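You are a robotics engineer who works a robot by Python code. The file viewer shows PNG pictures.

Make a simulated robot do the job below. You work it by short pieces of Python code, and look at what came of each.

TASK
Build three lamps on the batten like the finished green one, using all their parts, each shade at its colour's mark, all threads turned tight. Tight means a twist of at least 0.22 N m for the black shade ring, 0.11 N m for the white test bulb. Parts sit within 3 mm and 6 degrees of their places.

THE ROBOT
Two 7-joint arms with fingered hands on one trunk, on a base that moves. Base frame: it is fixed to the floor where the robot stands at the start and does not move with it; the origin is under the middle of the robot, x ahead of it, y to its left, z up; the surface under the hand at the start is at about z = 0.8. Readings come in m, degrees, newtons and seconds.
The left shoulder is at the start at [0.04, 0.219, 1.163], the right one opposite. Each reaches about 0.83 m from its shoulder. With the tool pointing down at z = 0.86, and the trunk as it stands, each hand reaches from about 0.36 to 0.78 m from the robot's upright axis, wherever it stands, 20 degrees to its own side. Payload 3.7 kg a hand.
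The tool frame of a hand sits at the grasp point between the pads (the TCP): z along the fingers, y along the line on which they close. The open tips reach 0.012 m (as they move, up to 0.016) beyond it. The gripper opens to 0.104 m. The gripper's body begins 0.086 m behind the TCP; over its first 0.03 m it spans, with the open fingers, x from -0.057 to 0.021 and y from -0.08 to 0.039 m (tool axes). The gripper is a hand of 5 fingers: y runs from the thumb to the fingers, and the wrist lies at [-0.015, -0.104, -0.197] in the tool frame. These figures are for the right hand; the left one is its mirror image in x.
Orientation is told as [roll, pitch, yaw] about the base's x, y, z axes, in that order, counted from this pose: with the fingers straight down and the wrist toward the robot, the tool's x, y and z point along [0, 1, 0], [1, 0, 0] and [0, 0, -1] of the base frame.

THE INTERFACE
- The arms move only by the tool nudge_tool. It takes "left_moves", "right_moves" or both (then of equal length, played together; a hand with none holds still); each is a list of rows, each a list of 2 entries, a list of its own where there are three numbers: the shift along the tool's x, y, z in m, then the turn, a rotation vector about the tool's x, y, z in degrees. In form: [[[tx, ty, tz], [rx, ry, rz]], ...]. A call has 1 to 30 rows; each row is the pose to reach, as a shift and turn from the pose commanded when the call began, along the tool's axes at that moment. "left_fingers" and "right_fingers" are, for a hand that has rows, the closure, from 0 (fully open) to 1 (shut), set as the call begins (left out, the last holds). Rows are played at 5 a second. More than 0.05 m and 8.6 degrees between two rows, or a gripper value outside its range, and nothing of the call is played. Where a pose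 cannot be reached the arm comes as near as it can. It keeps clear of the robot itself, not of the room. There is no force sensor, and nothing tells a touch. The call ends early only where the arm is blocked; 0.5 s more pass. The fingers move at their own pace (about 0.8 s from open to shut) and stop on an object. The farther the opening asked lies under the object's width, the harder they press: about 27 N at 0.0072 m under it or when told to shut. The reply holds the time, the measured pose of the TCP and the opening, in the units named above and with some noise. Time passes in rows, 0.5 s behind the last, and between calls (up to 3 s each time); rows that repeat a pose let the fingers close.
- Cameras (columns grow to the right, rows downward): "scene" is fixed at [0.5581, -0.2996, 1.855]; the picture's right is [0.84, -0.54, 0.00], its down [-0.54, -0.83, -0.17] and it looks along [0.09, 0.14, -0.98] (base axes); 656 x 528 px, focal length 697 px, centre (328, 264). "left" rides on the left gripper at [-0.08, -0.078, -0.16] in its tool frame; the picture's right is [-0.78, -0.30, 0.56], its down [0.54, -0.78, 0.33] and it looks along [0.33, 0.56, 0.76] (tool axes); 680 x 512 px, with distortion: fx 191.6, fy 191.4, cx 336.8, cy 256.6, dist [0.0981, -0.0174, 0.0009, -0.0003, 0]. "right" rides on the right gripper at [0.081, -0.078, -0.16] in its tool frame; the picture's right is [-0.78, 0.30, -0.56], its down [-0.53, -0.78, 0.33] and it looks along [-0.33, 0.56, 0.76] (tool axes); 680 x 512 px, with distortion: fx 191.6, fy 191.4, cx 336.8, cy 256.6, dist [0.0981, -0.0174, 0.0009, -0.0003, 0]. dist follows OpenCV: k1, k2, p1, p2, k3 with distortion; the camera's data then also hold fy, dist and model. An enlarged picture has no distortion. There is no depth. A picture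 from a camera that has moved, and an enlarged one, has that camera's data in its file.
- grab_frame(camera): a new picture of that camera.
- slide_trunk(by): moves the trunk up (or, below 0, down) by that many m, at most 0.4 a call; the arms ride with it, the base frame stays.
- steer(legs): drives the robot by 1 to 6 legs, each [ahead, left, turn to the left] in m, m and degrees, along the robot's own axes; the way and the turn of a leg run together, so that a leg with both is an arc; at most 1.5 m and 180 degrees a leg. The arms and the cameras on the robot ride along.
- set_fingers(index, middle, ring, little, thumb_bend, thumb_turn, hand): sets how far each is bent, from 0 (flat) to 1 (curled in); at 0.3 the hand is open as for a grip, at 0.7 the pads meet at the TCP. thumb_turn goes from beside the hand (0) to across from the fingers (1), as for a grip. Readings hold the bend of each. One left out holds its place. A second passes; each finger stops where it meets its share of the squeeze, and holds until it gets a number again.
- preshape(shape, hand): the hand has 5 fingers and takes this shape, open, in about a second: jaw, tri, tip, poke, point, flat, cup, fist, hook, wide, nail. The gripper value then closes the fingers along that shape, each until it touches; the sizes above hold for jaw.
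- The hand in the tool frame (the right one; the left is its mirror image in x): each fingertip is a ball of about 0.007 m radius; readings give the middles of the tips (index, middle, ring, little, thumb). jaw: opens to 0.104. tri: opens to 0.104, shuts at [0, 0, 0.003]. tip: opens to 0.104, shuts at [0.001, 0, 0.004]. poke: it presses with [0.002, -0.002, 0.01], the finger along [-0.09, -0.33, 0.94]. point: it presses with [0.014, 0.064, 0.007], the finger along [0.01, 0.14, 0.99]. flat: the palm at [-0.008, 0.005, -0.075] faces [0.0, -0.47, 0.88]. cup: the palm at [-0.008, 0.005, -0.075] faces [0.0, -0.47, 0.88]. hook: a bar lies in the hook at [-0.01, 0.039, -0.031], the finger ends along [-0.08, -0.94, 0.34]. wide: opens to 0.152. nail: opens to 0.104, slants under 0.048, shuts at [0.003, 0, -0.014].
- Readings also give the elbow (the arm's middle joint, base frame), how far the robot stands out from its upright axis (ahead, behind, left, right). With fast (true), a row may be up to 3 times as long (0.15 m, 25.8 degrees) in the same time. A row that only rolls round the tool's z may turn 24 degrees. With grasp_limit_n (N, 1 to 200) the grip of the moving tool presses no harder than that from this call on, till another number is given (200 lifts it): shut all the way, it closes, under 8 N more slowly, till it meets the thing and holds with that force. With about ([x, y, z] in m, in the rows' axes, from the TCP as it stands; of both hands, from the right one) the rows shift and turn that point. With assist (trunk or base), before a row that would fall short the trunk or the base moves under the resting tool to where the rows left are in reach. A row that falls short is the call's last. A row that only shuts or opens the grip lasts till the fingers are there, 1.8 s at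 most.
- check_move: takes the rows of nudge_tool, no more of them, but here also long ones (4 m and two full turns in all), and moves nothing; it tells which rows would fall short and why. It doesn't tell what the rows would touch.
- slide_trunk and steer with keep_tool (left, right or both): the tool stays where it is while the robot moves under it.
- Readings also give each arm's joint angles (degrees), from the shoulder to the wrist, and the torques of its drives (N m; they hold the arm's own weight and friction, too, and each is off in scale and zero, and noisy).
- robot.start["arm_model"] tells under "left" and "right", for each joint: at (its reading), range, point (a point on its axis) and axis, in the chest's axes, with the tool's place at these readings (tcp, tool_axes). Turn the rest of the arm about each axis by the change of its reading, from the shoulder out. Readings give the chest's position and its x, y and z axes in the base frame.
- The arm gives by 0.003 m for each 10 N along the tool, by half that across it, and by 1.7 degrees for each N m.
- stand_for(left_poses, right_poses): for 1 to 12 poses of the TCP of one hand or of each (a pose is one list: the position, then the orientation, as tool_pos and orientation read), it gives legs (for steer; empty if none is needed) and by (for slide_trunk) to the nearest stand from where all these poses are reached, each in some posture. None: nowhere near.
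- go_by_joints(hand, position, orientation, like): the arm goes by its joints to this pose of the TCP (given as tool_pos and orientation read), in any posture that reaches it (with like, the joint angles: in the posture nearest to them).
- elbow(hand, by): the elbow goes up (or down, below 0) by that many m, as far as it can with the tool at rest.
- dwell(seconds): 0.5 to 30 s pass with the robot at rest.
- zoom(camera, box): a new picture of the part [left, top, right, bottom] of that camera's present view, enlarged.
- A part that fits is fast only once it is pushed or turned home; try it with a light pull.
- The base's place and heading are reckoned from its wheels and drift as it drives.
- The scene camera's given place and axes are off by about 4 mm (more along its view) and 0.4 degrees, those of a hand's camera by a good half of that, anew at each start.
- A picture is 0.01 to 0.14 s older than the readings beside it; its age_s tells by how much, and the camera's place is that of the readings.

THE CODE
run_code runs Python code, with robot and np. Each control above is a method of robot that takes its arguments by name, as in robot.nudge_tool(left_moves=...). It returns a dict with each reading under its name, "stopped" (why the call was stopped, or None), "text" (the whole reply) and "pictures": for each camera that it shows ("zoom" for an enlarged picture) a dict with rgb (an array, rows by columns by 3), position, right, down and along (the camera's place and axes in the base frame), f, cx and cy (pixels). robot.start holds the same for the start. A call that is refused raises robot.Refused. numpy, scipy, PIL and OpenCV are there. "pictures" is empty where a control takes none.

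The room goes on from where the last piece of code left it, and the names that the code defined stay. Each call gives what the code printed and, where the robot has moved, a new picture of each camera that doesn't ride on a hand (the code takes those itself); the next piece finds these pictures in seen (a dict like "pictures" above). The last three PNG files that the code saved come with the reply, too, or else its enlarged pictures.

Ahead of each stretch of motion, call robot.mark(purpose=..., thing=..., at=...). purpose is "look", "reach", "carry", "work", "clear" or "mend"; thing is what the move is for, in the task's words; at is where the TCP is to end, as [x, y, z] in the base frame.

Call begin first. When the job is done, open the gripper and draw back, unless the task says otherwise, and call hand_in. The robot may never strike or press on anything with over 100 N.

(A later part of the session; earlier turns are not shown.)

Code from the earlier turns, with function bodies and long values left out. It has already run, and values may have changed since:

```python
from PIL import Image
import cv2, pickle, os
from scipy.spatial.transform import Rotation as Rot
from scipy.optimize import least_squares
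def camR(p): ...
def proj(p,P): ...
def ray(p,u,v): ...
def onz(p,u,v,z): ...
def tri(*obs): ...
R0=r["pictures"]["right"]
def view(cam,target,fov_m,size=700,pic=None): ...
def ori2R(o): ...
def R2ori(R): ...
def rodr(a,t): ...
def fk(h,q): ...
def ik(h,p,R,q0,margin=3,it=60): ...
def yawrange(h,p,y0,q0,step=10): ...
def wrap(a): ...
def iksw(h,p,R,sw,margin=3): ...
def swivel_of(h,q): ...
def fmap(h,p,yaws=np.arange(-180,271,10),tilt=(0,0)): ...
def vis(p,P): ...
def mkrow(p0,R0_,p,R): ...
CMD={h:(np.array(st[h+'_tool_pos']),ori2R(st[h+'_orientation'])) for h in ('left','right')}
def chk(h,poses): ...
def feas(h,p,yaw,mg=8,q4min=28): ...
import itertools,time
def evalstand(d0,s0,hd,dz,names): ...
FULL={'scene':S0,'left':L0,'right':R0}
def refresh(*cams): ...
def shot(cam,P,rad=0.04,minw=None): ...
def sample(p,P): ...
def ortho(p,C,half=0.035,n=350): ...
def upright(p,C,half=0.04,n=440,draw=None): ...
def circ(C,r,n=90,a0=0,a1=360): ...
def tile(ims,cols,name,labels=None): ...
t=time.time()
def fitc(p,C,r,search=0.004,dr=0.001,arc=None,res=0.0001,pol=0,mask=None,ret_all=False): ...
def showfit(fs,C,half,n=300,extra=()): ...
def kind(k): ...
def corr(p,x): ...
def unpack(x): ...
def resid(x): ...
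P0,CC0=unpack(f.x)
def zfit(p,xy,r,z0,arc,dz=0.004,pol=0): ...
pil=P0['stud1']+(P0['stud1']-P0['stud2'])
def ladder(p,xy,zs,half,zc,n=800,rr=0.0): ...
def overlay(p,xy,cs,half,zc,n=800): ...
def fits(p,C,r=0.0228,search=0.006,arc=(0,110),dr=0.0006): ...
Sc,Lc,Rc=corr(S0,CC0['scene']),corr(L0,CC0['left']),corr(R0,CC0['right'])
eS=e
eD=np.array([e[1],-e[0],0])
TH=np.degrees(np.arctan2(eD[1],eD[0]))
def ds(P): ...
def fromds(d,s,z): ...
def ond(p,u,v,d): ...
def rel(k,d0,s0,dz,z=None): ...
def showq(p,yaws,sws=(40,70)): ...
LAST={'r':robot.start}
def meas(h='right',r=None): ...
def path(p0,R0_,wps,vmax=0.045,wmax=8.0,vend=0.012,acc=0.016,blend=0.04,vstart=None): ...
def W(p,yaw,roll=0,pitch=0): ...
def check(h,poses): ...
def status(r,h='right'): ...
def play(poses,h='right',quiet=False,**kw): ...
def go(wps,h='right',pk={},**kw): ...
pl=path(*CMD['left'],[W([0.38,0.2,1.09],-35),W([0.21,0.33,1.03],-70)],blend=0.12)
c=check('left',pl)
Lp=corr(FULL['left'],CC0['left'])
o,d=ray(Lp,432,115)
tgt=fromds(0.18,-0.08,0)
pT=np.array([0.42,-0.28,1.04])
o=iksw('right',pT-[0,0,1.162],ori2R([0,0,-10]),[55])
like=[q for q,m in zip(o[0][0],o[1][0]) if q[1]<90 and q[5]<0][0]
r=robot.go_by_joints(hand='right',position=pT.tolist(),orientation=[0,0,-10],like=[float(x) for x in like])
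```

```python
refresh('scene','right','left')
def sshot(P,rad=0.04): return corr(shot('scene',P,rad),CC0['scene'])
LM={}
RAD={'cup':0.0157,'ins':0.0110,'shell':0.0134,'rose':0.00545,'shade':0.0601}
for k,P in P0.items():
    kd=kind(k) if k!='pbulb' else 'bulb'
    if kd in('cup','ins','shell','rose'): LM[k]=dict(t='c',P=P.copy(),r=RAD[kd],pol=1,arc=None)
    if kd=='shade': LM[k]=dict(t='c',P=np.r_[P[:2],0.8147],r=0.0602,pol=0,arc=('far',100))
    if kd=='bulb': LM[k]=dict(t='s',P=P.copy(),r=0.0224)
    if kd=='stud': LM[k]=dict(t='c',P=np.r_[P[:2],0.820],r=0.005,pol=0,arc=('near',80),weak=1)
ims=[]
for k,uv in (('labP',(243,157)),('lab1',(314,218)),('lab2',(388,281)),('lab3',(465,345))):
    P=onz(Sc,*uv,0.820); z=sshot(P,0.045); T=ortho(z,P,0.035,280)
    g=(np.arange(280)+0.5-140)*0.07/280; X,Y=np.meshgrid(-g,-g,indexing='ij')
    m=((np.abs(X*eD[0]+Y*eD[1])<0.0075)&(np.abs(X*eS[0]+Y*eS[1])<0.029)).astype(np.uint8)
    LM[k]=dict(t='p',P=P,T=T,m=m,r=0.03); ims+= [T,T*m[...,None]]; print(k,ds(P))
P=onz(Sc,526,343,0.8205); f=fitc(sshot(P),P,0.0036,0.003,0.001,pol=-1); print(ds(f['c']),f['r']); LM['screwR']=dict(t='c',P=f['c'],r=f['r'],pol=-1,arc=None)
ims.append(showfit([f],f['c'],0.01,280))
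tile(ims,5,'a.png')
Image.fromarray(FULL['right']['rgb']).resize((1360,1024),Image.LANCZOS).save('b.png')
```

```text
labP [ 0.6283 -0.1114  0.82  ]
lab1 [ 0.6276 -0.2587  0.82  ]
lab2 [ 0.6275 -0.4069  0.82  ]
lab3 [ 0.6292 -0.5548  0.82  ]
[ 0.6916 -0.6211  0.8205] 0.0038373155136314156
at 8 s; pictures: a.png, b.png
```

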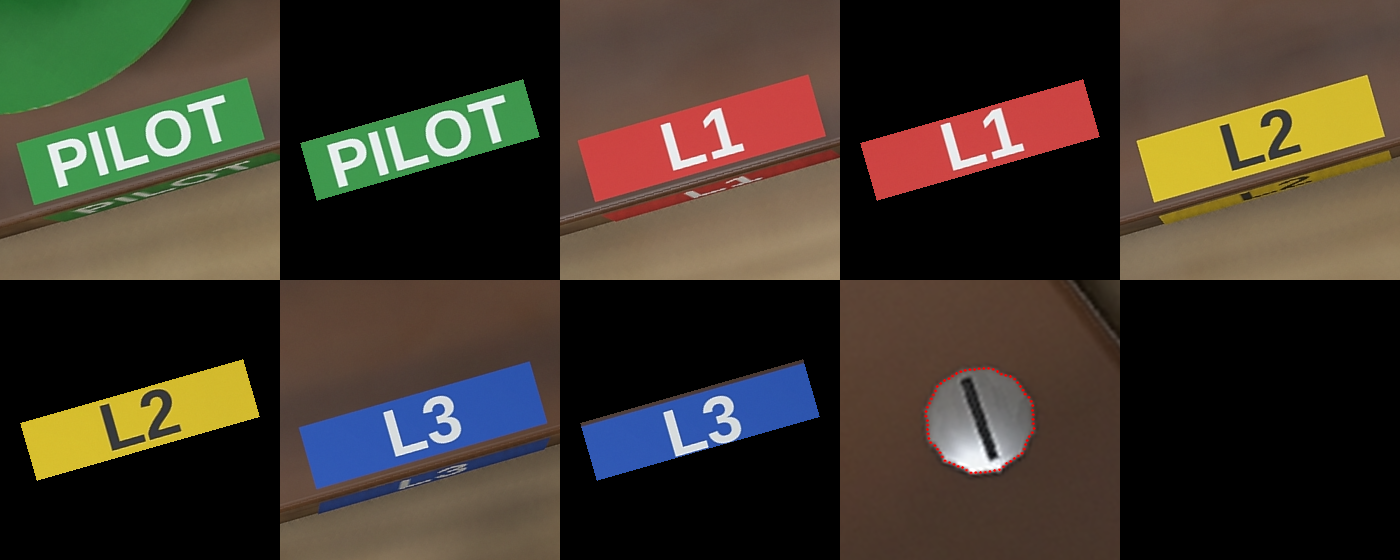

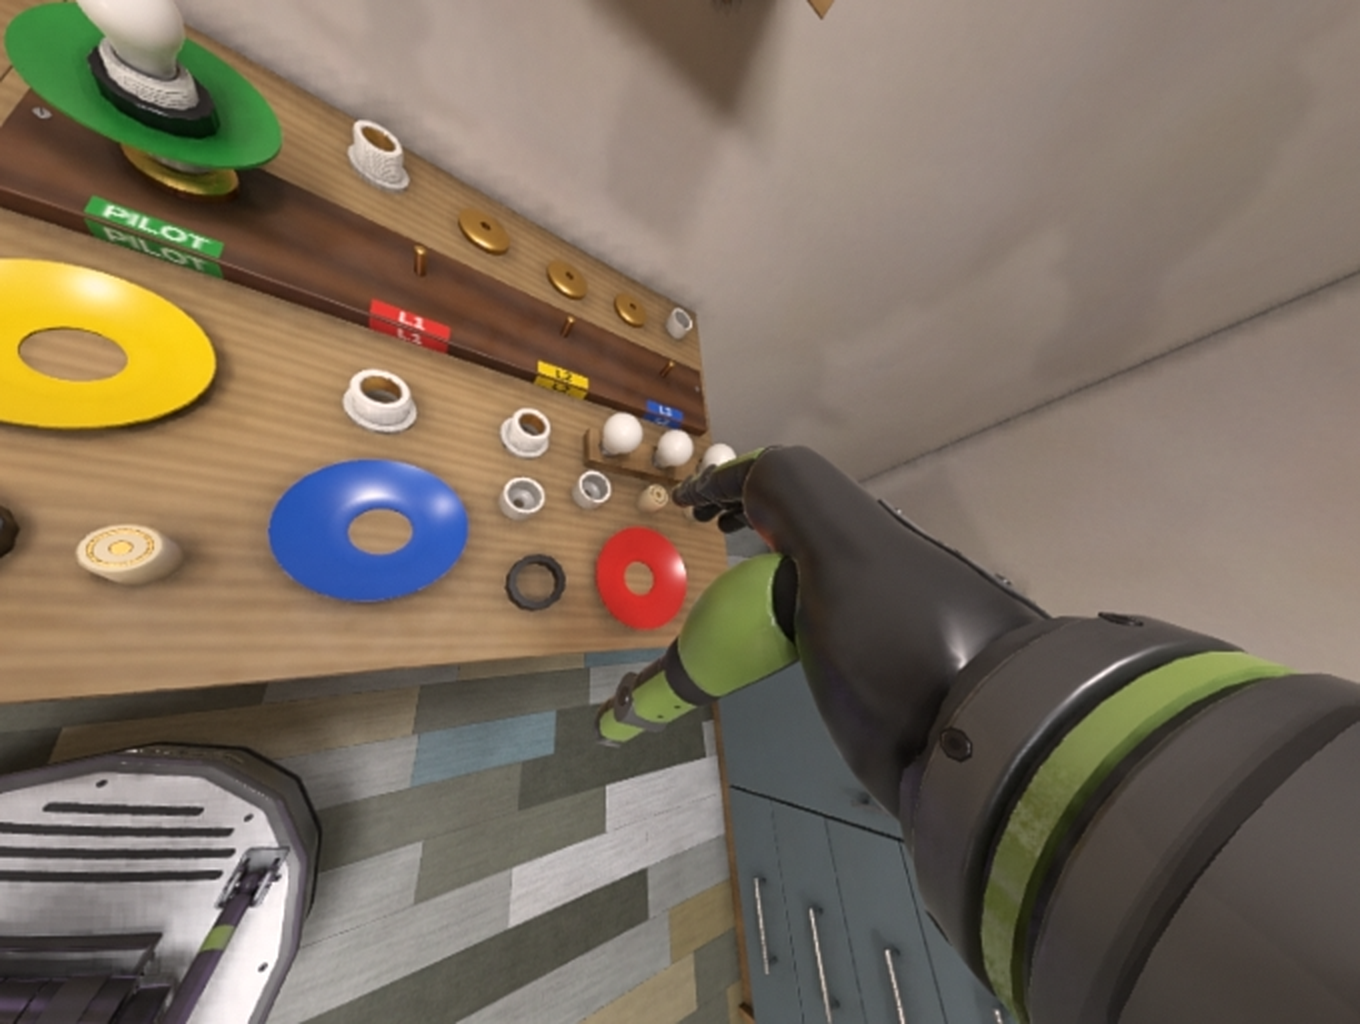

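```python
for k,s_ in (('labP',-0.1115),('lab1',-0.2594),('lab2',-0.4072),('lab3',-0.5551)):
    P=fromds(0.6276,s_,0.820); z=sshot(P,0.045); T=ortho(z,P,0.035,280)
    g=(np.arange(280)+0.5-140)*0.07/280; X,Y=np.meshgrid(-g,-g,indexing='ij')
    m=((np.abs(X*eD[0]+Y*eD[1])<0.0068)&(np.abs(X*eS[0]+Y*eS[1])<(0.033))).astype(np.uint8)
    LM[k]=dict(t='p',P=P,T=T,m=m,r=0.03)
from matplotlib.path import Path as MPath
HANDPOLY=MPath(np.array([(745,490),(770,445),(815,445),(890,500),(1050,610),(1360,670),(1360,1024),(880,1024),(900,800),(830,730),(790,660),(700,710),(660,670),(720,560),(770,550)])/2)
def gray(a): return cv2.GaussianBlur(a.astype(np.float32).mean(2),(0,0),1.5)
def obs_lm(p,L,search):
    if L['t']=='c':
        f=fitc(p,L['P'],L['r'],search=search,dr=0,arc=L['arc'],pol=L['pol'])
        if f is None: return None
        full=72 if L['arc'] is None else 48
        if f['n']<0.6*full or f['rms']>0.00022: return None
        return proj(p,f['c'])[0]
    if L['t']=='s':
        try: f=fits(p,L['P'],L['r'],search=search,dr=0)
        except Exception: return None
        if f['rms']>0.0002 or len(f['uv'])<30: return None
        o,d=ray(f['pic'],*f['uvc']); return proj(p,o+d*f['D'])[0]
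    if L['t']=='p':
        k=int(search/0.00025)+3; I=ortho(p,L['P'],0.035+k*0.00025,280+2*k)
        sc=cv2.matchTemplate(gray(I),gray(L['T']),cv2.TM_CCOEFF_NORMED,mask=L['m']); sc=np.nan_to_num(sc,nan=-1,posinf=-1,neginf=-1)
        i,j=np.unravel_index(sc.argmax(),sc.shape)
        if sc[i,j]<0.88 or min(i,j)<1 or max(i,j)>=2*k: return None
        di=0.5*(sc[i-1,j]-sc[i+1,j])/(sc[i-1,j]-2*sc[i,j]+sc[i+1,j]); dj=0.5*(sc[i,j-1]-sc[i,j+1])/(sc[i,j-1]-2*sc[i,j]+sc[i,j+1])
        return proj(p,L['P']+[-(i+di-k)*0.00025,-(j+dj-k)*0.00025,0])[0]
def withpose(p,pos,Rc):
    q=dict(p); q['position']=np.array(pos); q['right'],q['down'],q['along']=Rc; return q
OBSLOG=[]
def locate(cam='right',guess=None,search=0.004,nmax=9,skip=(),verbose=True):
    """camera pose in the map from the landmarks. returns pos,Rc (rows right,down,along)"""
    refresh(cam); raw=FULL[cam]
    g=guess(raw) if guess else corr(raw,CC0[cam]); FULL[cam]=g
    pos,Rc=g['position'],camR(g); cand=[]
    for k,L in LM.items():
        if k in skip or not vis(g,L['P']): continue
        uv=proj(g,L['P']+np.array([[0,0,0],[1,0,0],[-1,0,0],[0,1,0],[0,-1,0]])*L['r']*0.8)
        if uv.min()<4 or uv[:,0].max()>676 or uv[:,1].max()>508: continue
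        u2=uv.copy()
        if cam=='left': u2[:,0]=680-u2[:,0]
        if HANDPOLY.contains_points(u2).any(): continue
        v=L['P']-pos; D=np.linalg.norm(v)
        if L['t']!='s' and -v[2]/D<0.35: continue
        cand.append((D+(0.15 if L.get('weak') else 0),k))
    O=[]
    for D,k in sorted(cand):
        if len(O)>=nmax: break
        L=LM[k]; z=shot(cam,L['P'],L['r']+search+0.004); uv=obs_lm(withpose(z,pos,Rc),L,search)
        if uv is not None: O.append((k,{a:b for a,b in z.items() if a!='rgb'},uv,L['P'].copy()))
    def res(x):
        out=[]
        for k,z,uv,P in O:
            q=corr(withpose(z,pos,Rc),x); D=np.linalg.norm(P-pos); out+=list((proj(q,P)[0]-uv)*D/z['f']/(0.00008+0.0002*D))
        return np.r_[out,x[:3]/(search/1.5),x[3:]/0.006]
    for it in range(4):
        f=least_squares(res,np.zeros(6),loss='cauchy' if it==0 else 'soft_l1',f_scale=2,x_scale=1e-3); e=np.linalg.norm(res(f.x)[:-6].reshape(-1,2),axis=1)
        if len(e) and e.max()>4: O.pop(int(e.argmax()))
        elif it>0: break
    q=corr(g,f.x); FULL[cam]=q; sd=np.sqrt(np.diag(np.linalg.inv(f.jac.T@f.jac)))
    OBSLOG.append(dict(cam=cam,raw={a:b for a,b in raw.items() if a!='rgb'},O=O,pos=q['position'],Rc=camR(q),t=LAST['r']['time'],cmd=CMD[cam],sd=sd))
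    if verbose: print('locate',cam,[(o[0],round(float(x),1)) for o,x in zip(O,e)],'shift',np.round(f.x[:3]*1000,1),np.round(np.degrees(f.x[3:]),2),'sd',np.round(sd[:3].max()*1000,2))
    return q['position'],camR(q)
def hshot(cam,P,rad=0.04):
    return withpose(shot(cam,P,rad),FULL[cam]['position'],camR(FULL[cam]))
t=time.time(); print(locate('right',nmax=30)); print(locate('left',nmax=30)); print(time.time()-t)
```

```text
Traceback (most recent call last):
  File "code28", line 7, in <module>
    from matplotlib.path import Path as MPath
ModuleNotFoundError: No module named 'matplotlib'
at 8 s; pictures: 158_zoom.png, 159_zoom.png, 160_zoom.png
```

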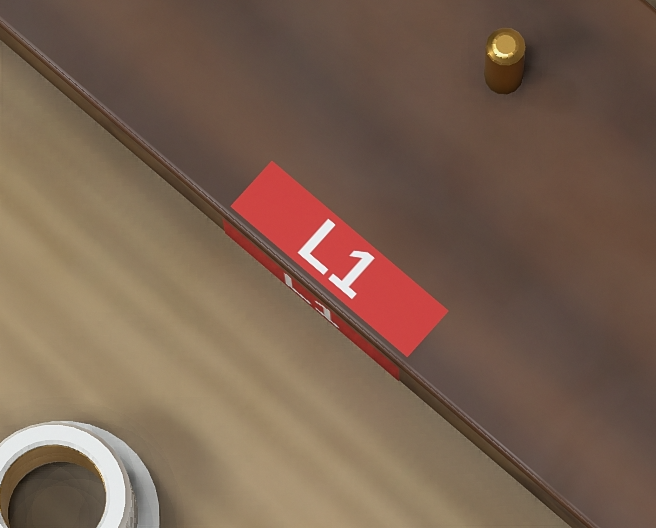

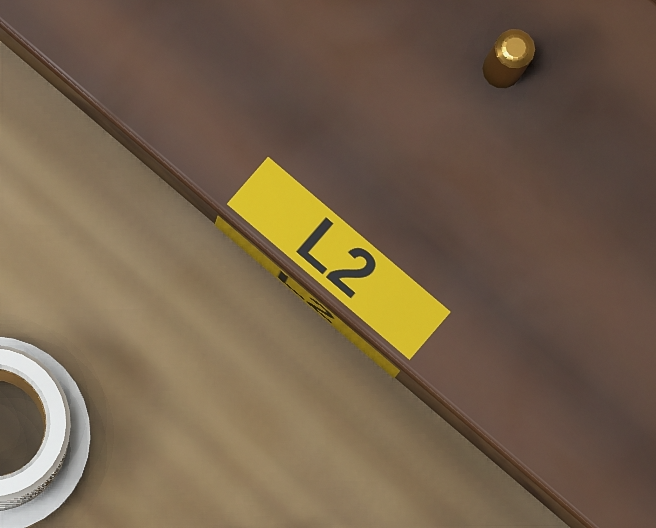

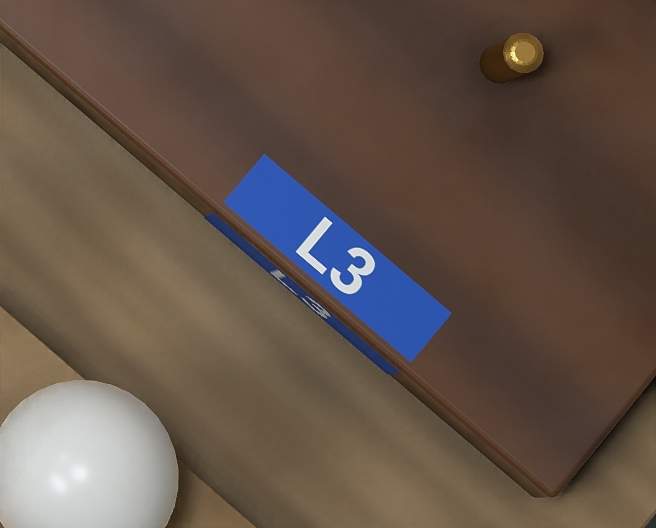

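```python
HANDPOLY=(np.array([(745,490),(770,445),(815,445),(890,500),(1050,610),(1360,670),(1360,1024),(880,1024),(900,800),(830,730),(790,660),(700,710),(660,670),(720,560),(770,550)])/2).astype(np.float32)
def inhand(uv): return any(cv2.pointPolygonTest(HANDPOLY,(float(u),float(v)),False)>=0 for u,v in uv)
def gray(a): return cv2.GaussianBlur(a.astype(np.float32).mean(2),(0,0),1.5)
def obs_lm(p,L,search):
    if L['t']=='c':
        f=fitc(p,L['P'],L['r'],search=search,dr=0,arc=L['arc'],pol=L['pol'])
        if f is None: return None
        full=72 if L['arc'] is None else 48
        if f['n']<0.6*full or f['rms']>0.00022: return None
        return proj(p,f['c'])[0]
    if L['t']=='s':
        try: f=fits(p,L['P'],L['r'],search=search,dr=0)
        except Exception: return None
        if f['rms']>0.0002 or len(f['uv'])<30: return None
        o,d=ray(f['pic'],*f['uvc']); return proj(p,o+d*f['D'])[0]
    if L['t']=='p':
        k=int(search/0.00025)+3; I=ortho(p,L['P'],0.035+k*0.00025,280+2*k)
        sc=cv2.matchTemplate(gray(I),gray(L['T']),cv2.TM_CCOEFF_NORMED,mask=L['m']); sc=np.nan_to_num(sc,nan=-1,posinf=-1,neginf=-1)
        i,j=np.unravel_index(sc.argmax(),sc.shape)
        if sc[i,j]<0.88 or min(i,j)<1 or max(i,j)>=2*k: return None
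        di=0.5*(sc[i-1,j]-sc[i+1,j])/(sc[i-1,j]-2*sc[i,j]+sc[i+1,j]); dj=0.5*(sc[i,j-1]-sc[i,j+1])/(sc[i,j-1]-2*sc[i,j]+sc[i,j+1])
        return proj(p,L['P']+[-(i+di-k)*0.00025,-(j+dj-k)*0.00025,0])[0]
def withpose(p,pos,Rc):
    q=dict(p); q['position']=np.array(pos); q['right'],q['down'],q['along']=Rc; return q
OBSLOG=[]
def locate(cam='right',guess=None,search=0.004,nmax=9,skip=(),verbose=True):
    """camera pose in the map from the landmarks. returns pos,Rc (rows right,down,along)"""
    refresh(cam); raw=FULL[cam]
    g=guess(raw) if guess else corr(raw,CC0[cam]); FULL[cam]=g
    pos,Rc=g['position'],camR(g); cand=[]
    for k,L in LM.items():
        if k in skip or not vis(g,L['P']): continue
        uv=proj(g,L['P']+np.array([[0,0,0],[1,0,0],[-1,0,0],[0,1,0],[0,-1,0]])*L['r']*0.8)
        if uv.min()<4 or uv[:,0].max()>676 or uv[:,1].max()>508: continue
        u2=uv.copy()
        if cam=='left': u2[:,0]=680-u2[:,0]
        if inhand(u2): continue
        v=L['P']-pos; D=np.linalg.norm(v)
        if L['t']!='s' and -v[2]/D<0.35: continue
        cand.append((D+(0.15 if L.get('weak') else 0),k))
    O=[]
    for D,k in sorted(cand):
        if len(O)>=nmax: break
        L=LM[k]; z=shot(cam,L['P'],L['r']+search+0.004); uv=obs_lm(withpose(z,pos,Rc),L,search)
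        if uv is not None: O.append((k,{a:b for a,b in z.items() if a!='rgb'},uv,L['P'].copy()))
    def res(x):
        out=[]
        for k,z,uv,P in O:
            q=corr(withpose(z,pos,Rc),x); D=np.linalg.norm(P-pos); out+=list((proj(q,P)[0]-uv)*D/z['f']/(0.00008+0.0002*D))
        return np.r_[out,x[:3]/(search/1.5),x[3:]/0.006]
    for it in range(5):
        f=least_squares(res,np.zeros(6),loss='soft_l1',f_scale=1.5,x_scale=1e-3); e=np.linalg.norm(res(f.x)[:-6].reshape(-1,2),axis=1)
        if len(e) and e.max()>4 and it<4: O.pop(int(e.argmax()))
        else: break
    q=corr(g,f.x); FULL[cam]=q; sd=np.sqrt(np.diag(np.linalg.inv(f.jac.T@f.jac)))
    OBSLOG.append(dict(cam=cam,raw={a:b for a,b in raw.items() if a!='rgb'},O=O,pos=q['position'],Rc=camR(q),t=LAST['r']['time'],cmd=CMD[cam],sd=sd))
    if verbose: print('locate',cam,[(o[0],round(float(x),1)) for o,x in zip(O,e)],'shift',np.round(f.x[:3]*1000,1),np.round(np.degrees(f.x[3:]),2),'sd',np.round(sd[:3].max()*1000,2))
    return q['position'],camR(q)
def hshot(cam,P,rad=0.04):
    return withpose(shot(cam,P,rad),FULL[cam]['position'],camR(FULL[cam]))
t=time.time(); print(locate('right',nmax=30)); print(locate('left',nmax=30)); print(time.time()-t)
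tile([upright(hshot('right',np.r_[pil[:2],0.86],0.07),np.r_[pil[:2],0.86],0.07,700)['rgb']],1,'a.png')
```

```text
locate right [('insA', 0.4), ('blue', 0.4), ('cupA', 0.4), ('shellA', 0.6), ('cupB', 0.5), ('shellB', 0.3), ('red', 0.4), ('bulb1', 0.1), ('insB', 0.2), ('bulb2', 0.3), ('lab1', 0.8), ('lab2', 0.9), ('labP', 0.7), ('bulb3', 0.1), ('lab3', 0.9), ('screwR', 0.2), ('shellC', 0.7), ('rose1', 0.5), ('rose2', 0.3), ('rose3', 0.3), ('stud1', 0.2), ('stud2', 0.1), ('cupC', 0.2), ('stud3', 0.3)] shift [ 0.7  1.7 -0. ] [ 0.03  0.   -0.01] sd 0.19
(array([ 0.3564, -0.1888,  1.2004]), array([[ 0.1512, -0.8151,  0.5592],
       [-0.8578, -0.3894, -0.3356],
       [ 0.4913, -0.4289, -0.758 ]]))
locate left [('insA', 0.4), ('pbulb', 0.1), ('blue', 0.3), ('lab1', 1.1), ('bulb1', 0.6), ('red', 0.2), ('rose1', 0.4), ('insB', 0.1), ('bulb2', 0.1), ('stud1', 0.8), ('rose2', 0.2), ('bulb3', 0.2), ('stud2', 0.2)] shift [ 1.1 -3.   0.9] [ 0.02 -0.12 -0.02] sd 0.41
(array([0.1059, 0.3734, 1.1879]), array([[-0.8296,  0.0149, -0.5582],
       [ 0.2383,  0.9135, -0.3298],
       [ 0.505 , -0.4066, -0.7613]]))
33.52640891075134
at 8 s; pictures: a.png
```

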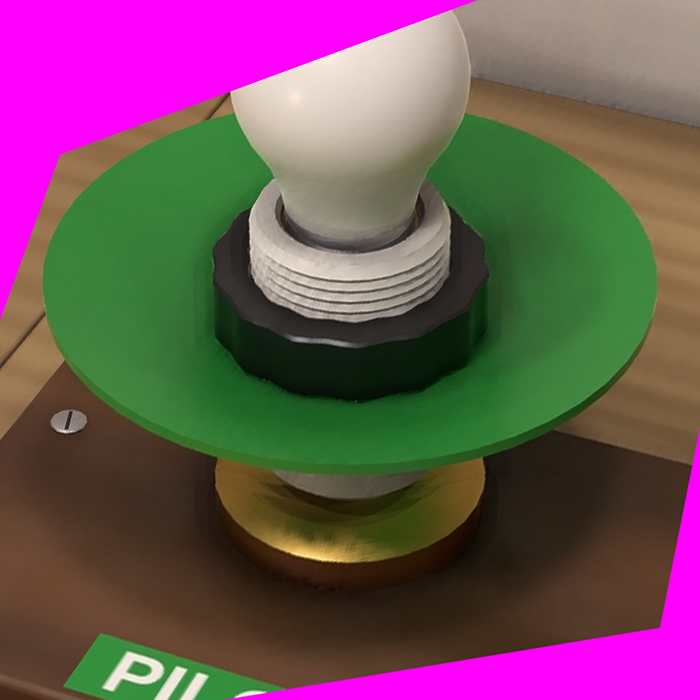

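```python
def ride(r0,r1):
    a=r0['robot x, y, heading']; b=r1['robot x, y, heading']; Rz=Rot.from_euler('z',b[2]-a[2],degrees=True).as_matrix()
    for h in CMD: CMD[h]=(np.r_[b[:2],0]+Rz@(CMD[h][0]-np.r_[a[:2],0]),Rz@CMD[h][1])
r0=LAST['r']
robot.mark(purpose="reach",thing="brass rose for L1",at=[0.676,-0.181,1.04])
r=robot.steer(legs=[[0.191,-0.051,16.0]]); LAST['r']=r; ride(r0,r); status(r); status(r,'left'); print(r['robot x, y, heading'],r['stands out'],r['stopped'])
r=robot.preshape(shape='tri',hand='right'); LAST['r']=r; status(r); print(r['right_fingertips'],r['right_bend'])
```

```text
t=10.5 right pos [ 0.675  -0.1772  1.0405] ori [ 0.1 -0.1  5.8] err mm [ 0.7 -1.5  0.5] deg [ 0.11 -0.09 -0.2 ] open 0.1037 q [53.2, 59.0, -28.5, 131.1, 57.5, -107.2, 57.1] chest z 1.1628 
t=10.5 left pos [0.3042 0.3516 1.0304] ori [ -0.1   0.1 -54.2] err mm [-0.1 -1.2  0.4] deg [ 0.02  0.14 -0.2 ] open 0.1035 q [94.1, 117.1, -77.1, 135.6, 129.0, -78.7, -50.3] chest z 1.1628 
[0.1939, -0.0256, 15.9] [0.496, 0.344, 0.574, 0.564] None
t=11.4 right pos [ 0.6725 -0.1783  1.0386] ori [ 0.1 -0.2  5.8] err mm [-1.8 -2.6 -1.4] deg [ 0.12 -0.19 -0.2 ] open 0.1021 q [53.2, 59.0, -28.5, 131.1, 57.5, -107.2, 57.2] chest z 1.1628 
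[[0.0074, 0.0577, 0.0032], [-0.0094, 0.0585, 0.0038], [-0.0254, -0.0065, -0.0535], [-0.0376, -0.0092, -0.0567], [0.0004, -0.0593, 0.0028]] [0.31, 0.3, 0.93, 0.93, 0.3, 0.97]
at 11 s; pictures: scene
```

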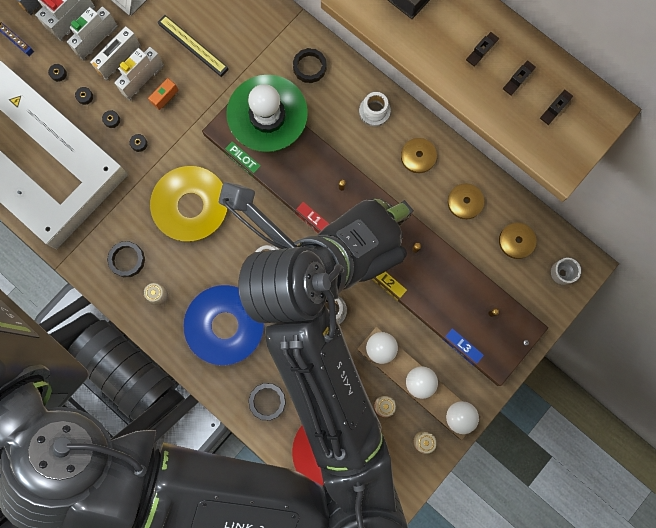

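```python
pos,Rc=locate('right',search=0.009,nmax=14)
pos,Rc=locate('right',guess=lambda raw:withpose(raw,pos,Rc),search=0.002,nmax=14)
# nominal mount
def mount_from(raw,r,h='right'):
    p,R=meas(h,r); return R.T@(raw['position']-p), camR(raw)@R
MN=[mount_from(R0,robot.start),mount_from(OBSLOG[-1]['raw'],LAST['r'])]
for m in MN: print(m)
MNOM=(np.mean([m[0] for m in MN],0),Rot.from_matrix(np.array([m[1] for m in MN])).mean().as_matrix())
def mkmount(x):
    return MNOM[0]+MNOM[1].T@x[:3], Rot.from_rotvec(x[3:6]).as_matrix().T@MNOM[1]
MOUNT=mkmount(CC0['right'])
def cam2tool(pos,Rc,M=None):
    M=M or MOUNT; R=Rc.T@M[1]; return pos-R@M[0],R
def tool2cam(p,R,M=None):
    M=M or MOUNT; return p+R@M[0], M[1]@R.T
p,R=cam2tool(pos,Rc); print(p,R2ori(R),CMD['right'][0],R2ori(CMD['right'][1]))
Image.fromarray(FULL['right']['rgb']).resize((1360,1024),Image.LANCZOS).save('a.png')
```

```text
locate right [('pbulb', 0.5), ('shellA', 0.3), ('shellB', 0.3), ('lab1', 0.4), ('cupA', 0.3), ('lab2', 1.0), ('cupB', 0.3), ('labP', 0.7), ('bulb2', 0.3), ('insB', 0.4), ('shellC', 0.4), ('rose1', 0.3), ('bulb3', 0.3), ('rose2', 0.3)] shift [ 1.4 -0.1  0.5] [ 0.03 -0.1  -0.17] sd 0.24
locate right [('pbulb', 0.6), ('shellA', 0.3), ('shellB', 0.3), ('lab1', 0.5), ('cupA', 0.1), ('lab2', 0.9), ('cupB', 0.2), ('labP', 0.8), ('bulb2', 0.5), ('insB', 0.2), ('shellC', 0.4), ('rose1', 0.2), ('bulb3', 0.4), ('rose2', 0.3)] shift [ 0.  0. -0.] [-0. -0.  0.] sd 0.24
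(array([ 0.0772, -0.0786, -0.1603]), array([[-0.7761,  0.2965, -0.5566],
       [-0.5347, -0.7773,  0.3315],
       [-0.3344,  0.5549,  0.7618]]))
(array([ 0.0817, -0.0772, -0.1601]), array([[-0.7753,  0.2959, -0.5581],
       [-0.5352, -0.7769,  0.3317],
       [-0.3354,  0.5558,  0.7606]]))
[ 0.6739 -0.1771  1.039 ] [ 0.0526 -0.1421  5.9773] [ 0.6743 -0.1757  1.04  ] [0. 0. 6.]
at 11 s; pictures: a.png
```

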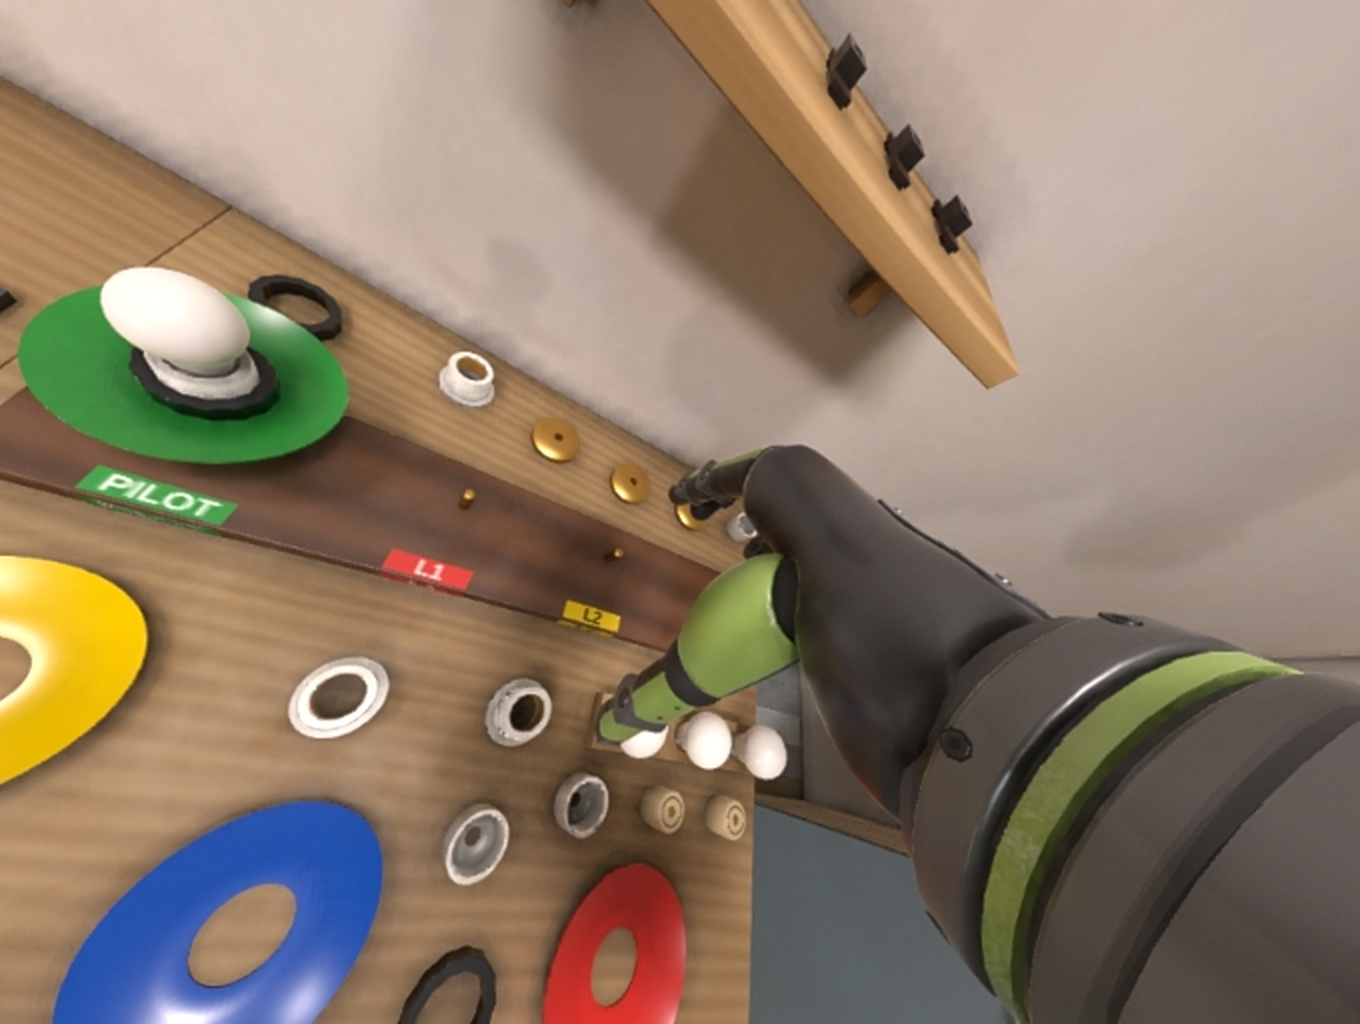

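```python
MNOM=(np.array([0.081,-0.078,-0.160]),MNOM[1]); MOUNT=mkmount(np.r_[0.5*CC0['right'][:3],CC0['right'][3:]])
def sync(search=0.003,nmax=9,skip=(),set_=True,verbose=True):
    g=tool2cam(*CMD['right'])
    pos,Rc=locate('right',guess=lambda raw:withpose(raw,*g),search=search,nmax=nmax,skip=skip,verbose=verbose)
    p,R=cam2tool(pos,Rc); c=CMD['right']; OBSLOG[-1]['meas']=meas()
    print('true',p,np.round(R2ori(R),2),'minus cmd mm',np.round((p-c[0])*1000,2),'deg',np.round(Rot.from_matrix(R@c[1].T).as_rotvec(degrees=True),2))
    if set_: CMD['right']=(p,R)
    return p,R
GC=np.array([-0.001,0,0])
def TP(xy,z,yaw,gc=GC):
    R=ori2R([0,0,yaw+TH]); o=R@np.array([gc[0],gc[1],0]); return (np.array([xy[0]-o[0],xy[1]-o[1],z]),R)
def DS(d,s,z,yaw): return (fromds(d,s,z),ori2R([0,0,yaw+TH]))
def mark(purpose,thing,w): robot.mark(purpose=purpose,thing=thing,at=[round(float(x),4) for x in w[0]])
def goc(wps,pk={},**kw):
    pl=path(*CMD['right'],wps,**pk); c=check('right',pl[:30])
    if 'every row' not in c: print(c); raise RuntimeError('not in reach')
    return play(pl,**kw)
CMD['right']=cam2tool(pos,Rc)
hov=TP(P0['rose1'],0.848,-45)
mark('reach','brass rose for L1',hov)
r=goc([DS(0.72,-0.325,0.895,-32),TP(P0['rose1'],0.872,-45),hov],fingers=0.3)
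print(r['right_fingertips'],r['right_bend']); sync()
tile([upright(hshot('right',CMD['right'][0]-[0,0,0.02],0.06),CMD['right'][0]-[0,0,0.02],0.06,700)['rgb'],FULL['right']['rgb']],2,'a.png')
```

```text
t=14.4 right pos [ 0.8699 -0.0774  0.8492] ori [  0.1  -0.1 -29. ] err mm [-0.3 -0.9  1.2] deg [ 0.04 -0.14  0.01] open 0.0729 q [58.2, 22.3, -53.4, 68.8, 17.9, -90.1, 76.3] chest z 1.1635 
[[0.0091, 0.0426, 0.0035], [-0.0097, 0.043, 0.0042], [-0.0249, -0.0071, -0.0548], [-0.0365, -0.0082, -0.0619], [0.0008, -0.0436, 0.0036]] [0.42, 0.42, 0.95, 0.96, 0.42, 0.99]
locate right [('shellC', 0.2), ('rose1', 0.1), ('lab2', 0.9), ('stud1', 0.4), ('stud2', 0.8)] shift [2.4 1.4 0.4] [ 0.25 -0.14 -0.03] sd 0.29
true [ 0.8695 -0.0785  0.8485] [  0.17  -0.11 -28.8 ] minus cmd mm [-0.62 -1.95  0.48] deg [ 0.09 -0.18  0.21]
at 14 s; pictures: scene, a.png
```

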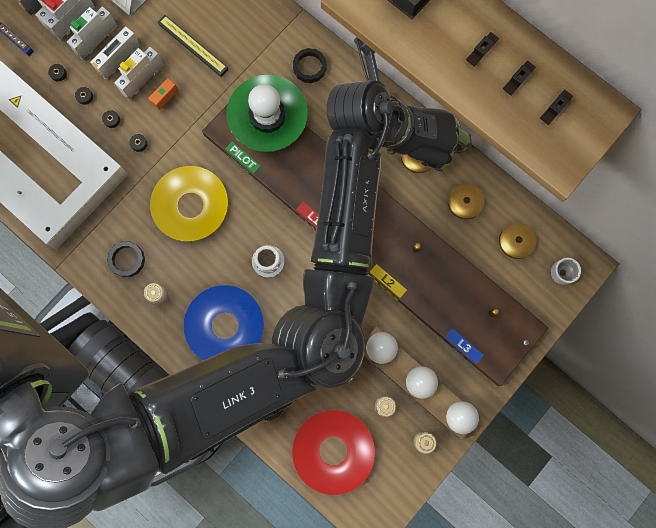

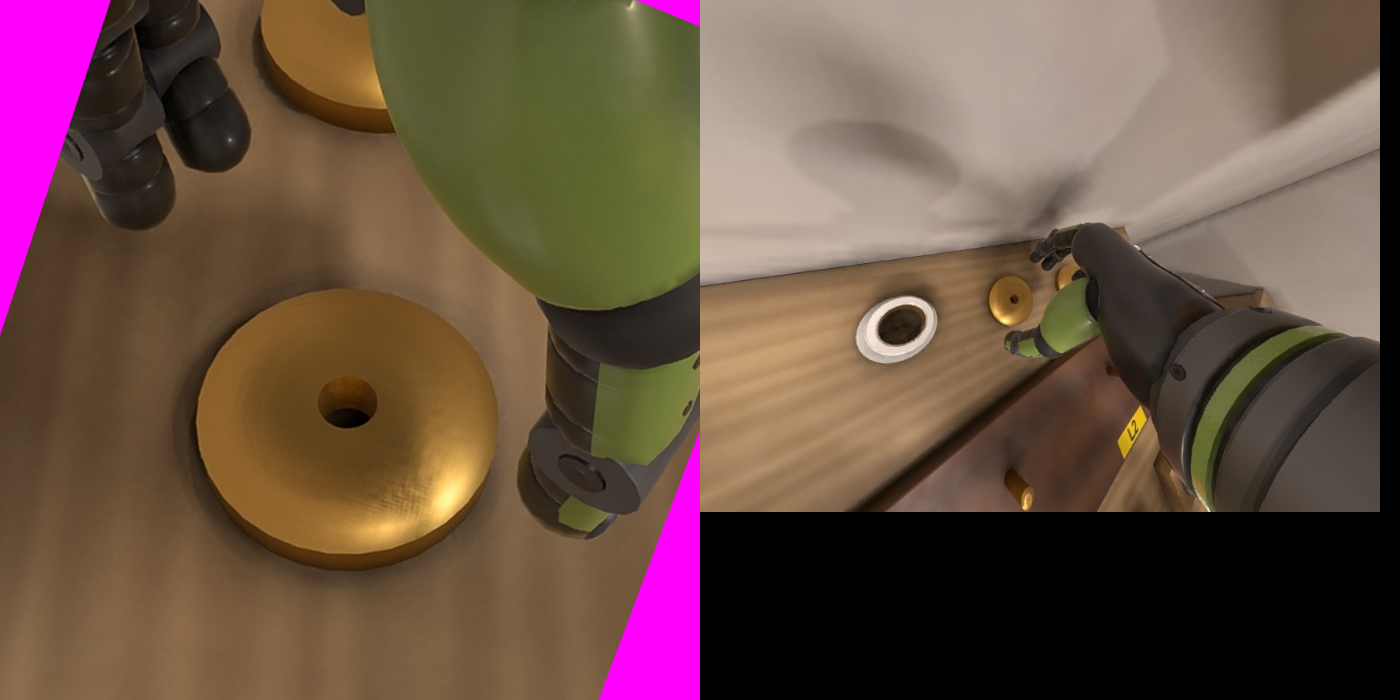

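```python
print('batten corner',ds(onz(Sc,548,326,0.82)),ds(onz(Sc,502,384,0.82)))
def tipsW(r=None):
    r=r or LAST['r']; p,R=CMD['right']; return p+np.array(r['right_fingertips'])@R.T
def drawballs(v,Ps,rad=0.007,col=(255,0,0)):
    im=v['rgb'].copy()
    for P in Ps:
        u=proj(v,P)[0]; rr=rad*v['f']/np.linalg.norm(P-v['position'])
        cv2.circle(im,(int(u[0]*16-8),int(u[1]*16-8)),int(rr*16),col,1,cv2.LINE_AA,4)
    return im
T=tipsW(); ims=[]
for i in (0,1,4):
    v=upright(hshot('right',T[i],0.02),T[i],0.016,400); ims.append(drawballs(v,[T[i]]))
lp=locate('left',search=0.006)
for i in (0,4):
    v=upright(hshot('left',T[i],0.03),T[i],0.04,400); ims.append(drawballs(v,T[[0,1,4]]))
ims.append(upright(hshot('left',CMD['right'][0]+[0,0,0.12],0.22),CMD['right'][0]+[0,0,0.12],0.22,400)['rgb'])
tile(ims,3,'a.png')
print(zfit(hshot('right',P0['rose1']),P0['rose1'],0.028,0.807,('near',70),0.002)[:2])
```

```text
batten corner [ 0.7321 -0.63    0.82  ] [ 0.6207 -0.6316  0.82  ]
locate left [('insA', 0.4), ('yellow', 0.9), ('pbulb', 0.2), ('labP', 0.8), ('blue', 0.6), ('shellA', 0.4), ('lab1', 0.1), ('cupA', 0.3), ('lab2', 0.3)] shift [ 0.5 -3.5  0.4] [-0.13 -0.06 -0.14] sd 0.6
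(np.float64(0.808), np.float64(0.0))
at 14 s; pictures: a.png
```

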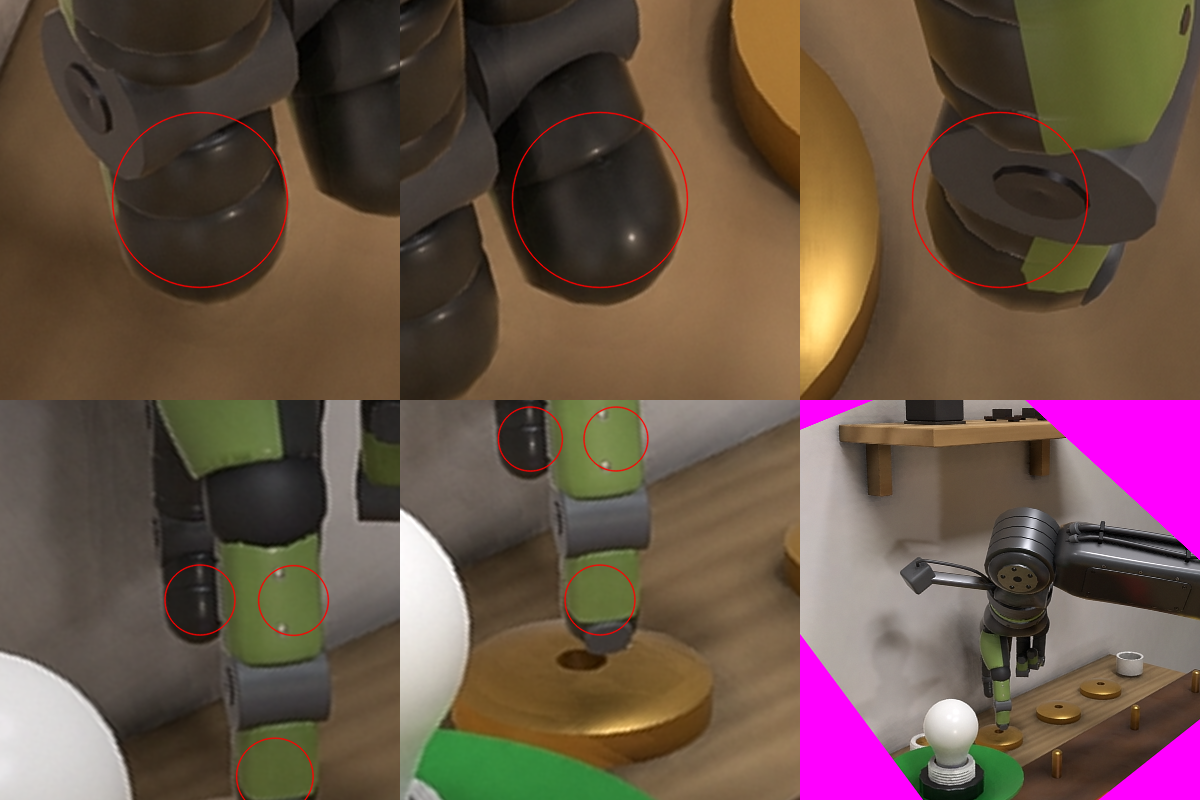

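```python
MOUNT=(MOUNT[0]-np.array([0.0007,0,0.0012]),MOUNT[1]); print(MOUNT[0])
o=[x for x in OBSLOG if x['cam']=='right'][-1]; CMD['right']=cam2tool(o['pos'],o['Rc'])
GC=np.array([0.0,0,0])
def TP(xy,z,yaw,gc=None):
    gc=GC if gc is None else gc
    R=ori2R([0,0,yaw+TH]); o=R@np.array([gc[0],gc[1],0]); return (np.array([xy[0]-o[0],xy[1]-o[1],z]),R)
def hold(n=1): return [CMD['right']]*n
def grip(N,c=1.0):
    r=play(hold(1),fingers=c,grasp_limit_n=N); print(r['right_fingertips'],r['right_bend']); return r
g=TP(P0['rose1'],0.8123,-45)
mark('reach','brass rose for L1',g)
goc([g],pk=dict(vend=0.005,acc=0.010))
grip(15)
L_rose1=LM.pop('rose1')
sync()
def look(C=None,half=0.045,n=500,cam='right'):
    C=CMD['right'][0] if C is None else np.array(C); z=hshot(cam,C,half); return z,upright(z,C,half,n)
z,v=look(); f=fitc(z,P0['rose1'],0.00545,0.003,0,pol=1); print('rose moved',(f['c']-P0['rose1'])*1000,'in tool',CMD['right'][1].T@(f['c']-CMD['right'][0])*1000)
tile([drawballs(v,tipsW()[[0,1,4]])],1,'a.png')
```

```text
[ 0.0802 -0.0778 -0.1619]
t=15.5 right pos [ 0.8695 -0.0758  0.8126] ori [ -0.2   0.  -29.4] err mm [-0.2  1.6  0.3] deg [-0.17  0.1  -0.39] open 0.0729 q [55.8, 20.8, -54.0, 65.0, 16.0, -86.0, 77.6] chest z 1.1635 
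t=17.0 right pos [ 0.8694 -0.0759  0.813 ] ori [ -0.2   0.  -29.4] err mm [-0.3  1.5  0.7] deg [-0.17  0.1  -0.39] open 0.0485 q [55.8, 20.9, -54.0, 65.1, 16.0, -86.1, 77.6] chest z 1.1635 
[[0.0087, 0.0298, 0.0041], [-0.0088, 0.0295, 0.0041], [-0.0255, -0.007, -0.0561], [-0.0369, -0.008, -0.0625], [-0.0001, -0.0339, 0.0032]] [0.52, 0.52, 0.96, 0.97, 0.51, 1.0]
locate right [('shellC', 0.0)] shift [-0.5 -0.1 -0.3] [-0.   -0.04  0.01] sd 1.71
true [ 0.8697 -0.0767  0.8122] [  0.04   0.02 -29.01] minus cmd mm [ 0.03  0.67 -0.11] deg [ 0.04 -0.    0.  ]
rose moved [-2.4423  1.7694  0.    ] in tool [-0.2382 -2.691   0.1468]
at 17 s; pictures: scene, a.png
```

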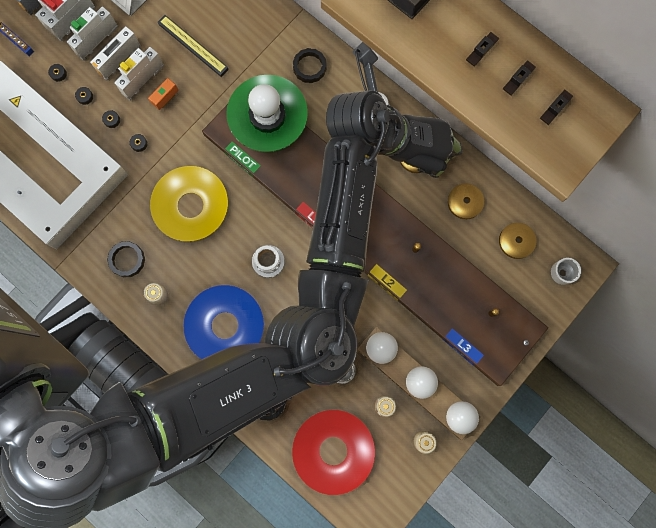

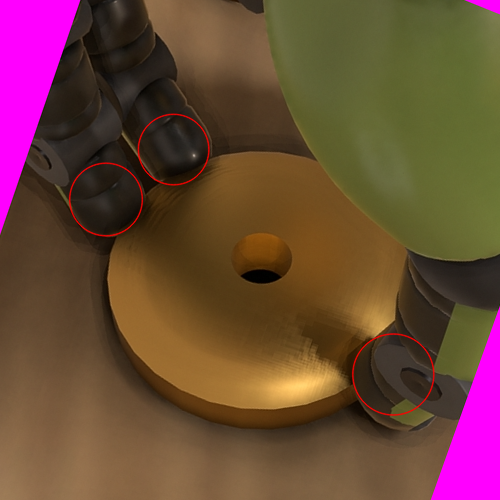

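```python
MODEL={ # (radius, height over the part's underside, arc, half width, polarity)
'rose':[(0.00545,0.012,None,180,1),(0.028,0.008,'near',85,0),(0.028,0.008,'far',80,0),(0.028,0.0002,'near',65,0)],
'cup':[(0.019,0.027,'far',95,0),(0.0157,0.027,None,180,0),(0.019,0.027,'near',70,0)],
'ins':[(0.011,0.034,None,180,0),(0.004,0.034,None,180,0)],
'shell':[(0.0134,0.033,None,180,1),(0.024,0.005,'near',110,0),(0.024,0.0,'near',60,0)],
'shade':[(0.0602,0.0147,'far',100,0),(0.0602,0.0147,'near',80,0),(0.0202,0.002,'near',90,0),(0.0202,0.002,'far',70,0)],
}
def axR(a):
    a=np.array(a,float)/np.linalg.norm(a); v=np.cross([0,0,1.],a); s=np.linalg.norm(v)
    return Rot.from_rotvec(v/s*np.arcsin(min(s,1)) if s>1e-9 else np.zeros(3)).as_matrix()
def fitpart(pics,model,B,a=(0,0,1),prior=(0.003,0.003,0.002,3,3),search=(0.0025,0.0012,0.0006,0.0004),balls=()):
    """pose of a turned part: underside centre B, axis a"""
    pics=pics if isinstance(pics,list) else [pics]
    B=np.array(B,float); x0=np.r_[B,np.degrees(a[0]),np.degrees(a[1])]; x=x0.copy()
    def pts(x,r,z,t):
        R=axR([np.radians(x[3]),np.radians(x[4]),1]); n=np.stack([np.cos(t),np.sin(t),0*t],1)@R.T
        return x[:3]+R[:,2]*z+r*n,n,R
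    ims=[cv2.GaussianBlur(p['rgb'].astype(np.float32),(0,0),1.0) for p in pics]
    for w in search:
        E=[]
        for p,im in zip(pics,ims):
            v=p['position']-x[:3]; a0=np.arctan2(v[1],v[0]); D=np.linalg.norm(v); mpp=D/p['f']
            for r,z,arc,hw,pol in model:
                n=int(np.clip(hw/180*r*2*np.pi/0.0012,14,70)); t=a0+(np.pi if arc=='far' else 0)+np.radians(np.linspace(-hw,hw,n,endpoint=hw<180))
                P,N,R=pts(x,r,z,t); uv=proj(p,P); tg=proj(p,pts(x,r,z,t+0.01)[0])-uv; nn=np.c_[tg[:,1],-tg[:,0]]; nn/=np.linalg.norm(nn,axis=1)[:,None]
                nn*=np.sign(((proj(p,P+0.0005*N)-uv)*nn).sum(1))[:,None]
                k=np.arange(-w/mpp-1,w/mpp+1.01,0.25); S=uv[:,None]+k[None,:,None]*nn[:,None]-0.5
                I=cv2.remap(im,S[...,0].astype(np.float32),S[...,1].astype(np.float32),cv2.INTER_CUBIC,borderMode=cv2.BORDER_REPLICATE)
                g=(I[:,8:]-I[:,:-8])/2; m=np.linalg.norm(g,axis=2); kk=k[4:-4]
                if pol: m=m*(g.sum(2)*pol>0)
                j=(m*np.exp(-0.5*(kk*mpp/w)**2)).argmax(1); ok=(j>0)&(j<len(kk)-1)&(m[np.arange(n),j]>2.5)
                H,Wd=im.shape[:2]; ok&=(uv[:,0]>3)&(uv[:,1]>3)&(uv[:,0]<Wd-3)&(uv[:,1]<H-3)
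                for Q,rad in balls:
                    ok&=np.linalg.norm(uv-proj(p,Q)[0],axis=1)>rad*p['f']/np.linalg.norm(Q-p['position'])
                if ok.any(): E.append((p,r,z,t[ok],(uv+kk[j][:,None]*nn)[ok],nn[ok],mpp))
        def res(x):
            return np.concatenate([((proj(p,pts(x,r,z,t)[0])-u)*nn).sum(1)*mpp/0.00015 for p,r,z,t,u,nn,mpp in E])
        f=least_squares(res,x,x_scale=[1e-3]*3+[1,1],loss='cauchy',f_scale=max(1,w/0.0006),max_nfev=3)
        for it in range(6):
            e=res(x); wt=1/np.sqrt(1+(e/max(1,w/0.0006))**2)
            f=least_squares(lambda y:np.r_[res(y)*wt*0.4,(y-x0)/np.array(prior)],x,x_scale=[1e-3]*3+[1,1]); x=f.x
    e=res(x); R=axR([np.radians(x[3]),np.radians(x[4]),1]); sd=np.sqrt(np.diag(np.linalg.inv(f.jac.T@f.jac)))
    return dict(B=x[:3],a=R[:,2],tilt=x[3:],inl=float((np.abs(e)<1.5).mean()),n=len(e),med=float(np.median(np.abs(e))*0.15),sd=sd,E=E,model=model,R=R)
def showpart(p,f,half=0.04,n=500):
    zc=np.mean([m[1] for m in f['model']]); v=upright(p,f['B']+f['a']*zc,half,n); im=v['rgb'].copy()
    for q,r,z,t,u,nn,mpp in f['E']:
        if q is not p: continue
        P=f['B']+f['a']*z+r*np.stack([np.cos(t),np.sin(t),0*t],1)@f['R'].T; e=np.abs(((proj(p,P)-u)*nn).sum(1)*mpp)
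        for w_,ee in zip(proj(v,P),e): cv2.circle(im,(int(w_[0]*16-8),int(w_[1]*16-8)),16,(0,255,0) if ee<0.00022 else (255,0,0),-1,cv2.LINE_AA,4)
    return im
def fballs(): 
    T=tipsW(); return [(T[0],0.009),(T[1],0.009),(T[4],0.012)]
f=fitpart(z,MODEL['rose'],np.r_[f['c'][:2],0.800],prior=(0.003,0.003,0.003,3,3),balls=fballs()); print({k:f[k] for k in('B','tilt','inl','n','med','sd')})
tile([showpart(z,f)],1,'a.png')
for o in OBSLOG:
    if o['cam']!='right': continue
    a=cam2tool(o['pos'],o['Rc']); b=cam2tool(o['raw']['position'],camR(o['raw']),MNOM)
    print(o['t'],len(o['O']),np.round(R2ori(a[1]),2),np.round((a[0]-b[0])*1000,1),np.round(Rot.from_matrix(a[1]@b[1].T).as_rotvec(degrees=True),2))
```

```text
{'B': array([ 0.8673, -0.0758,  0.7999]), 'tilt': array([0., 0.]), 'inl': 0.9765625, 'n': 128, 'med': 0.0267759501019845, 'sd': array([0.0001, 0.0002, 0.0003, 3.    , 3.    ])}
8.4 24 [  0.05  -0.15 -10.12] [-0.9 -0.7 -0.6] [-0.   -0.02  0.02]
11.4 14 [ 0.05 -0.14  5.98] [ 1.  -0.3 -0.1] [-0.02  0.09  0.18]
11.4 14 [ 0.05 -0.14  5.98] [ 1.  -0.3 -0.1] [-0.02  0.09  0.17]
14.4 5 [  0.17  -0.11 -28.8 ] [-0.4  0.1 -1. ] [ 0.01 -0.08  0.15]
17.0 1 [  0.04   0.02 -29.01] [ 0.4  1.1 -1.3] [ 0.22 -0.07  0.28]
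at 17 s; pictures: a.png
```

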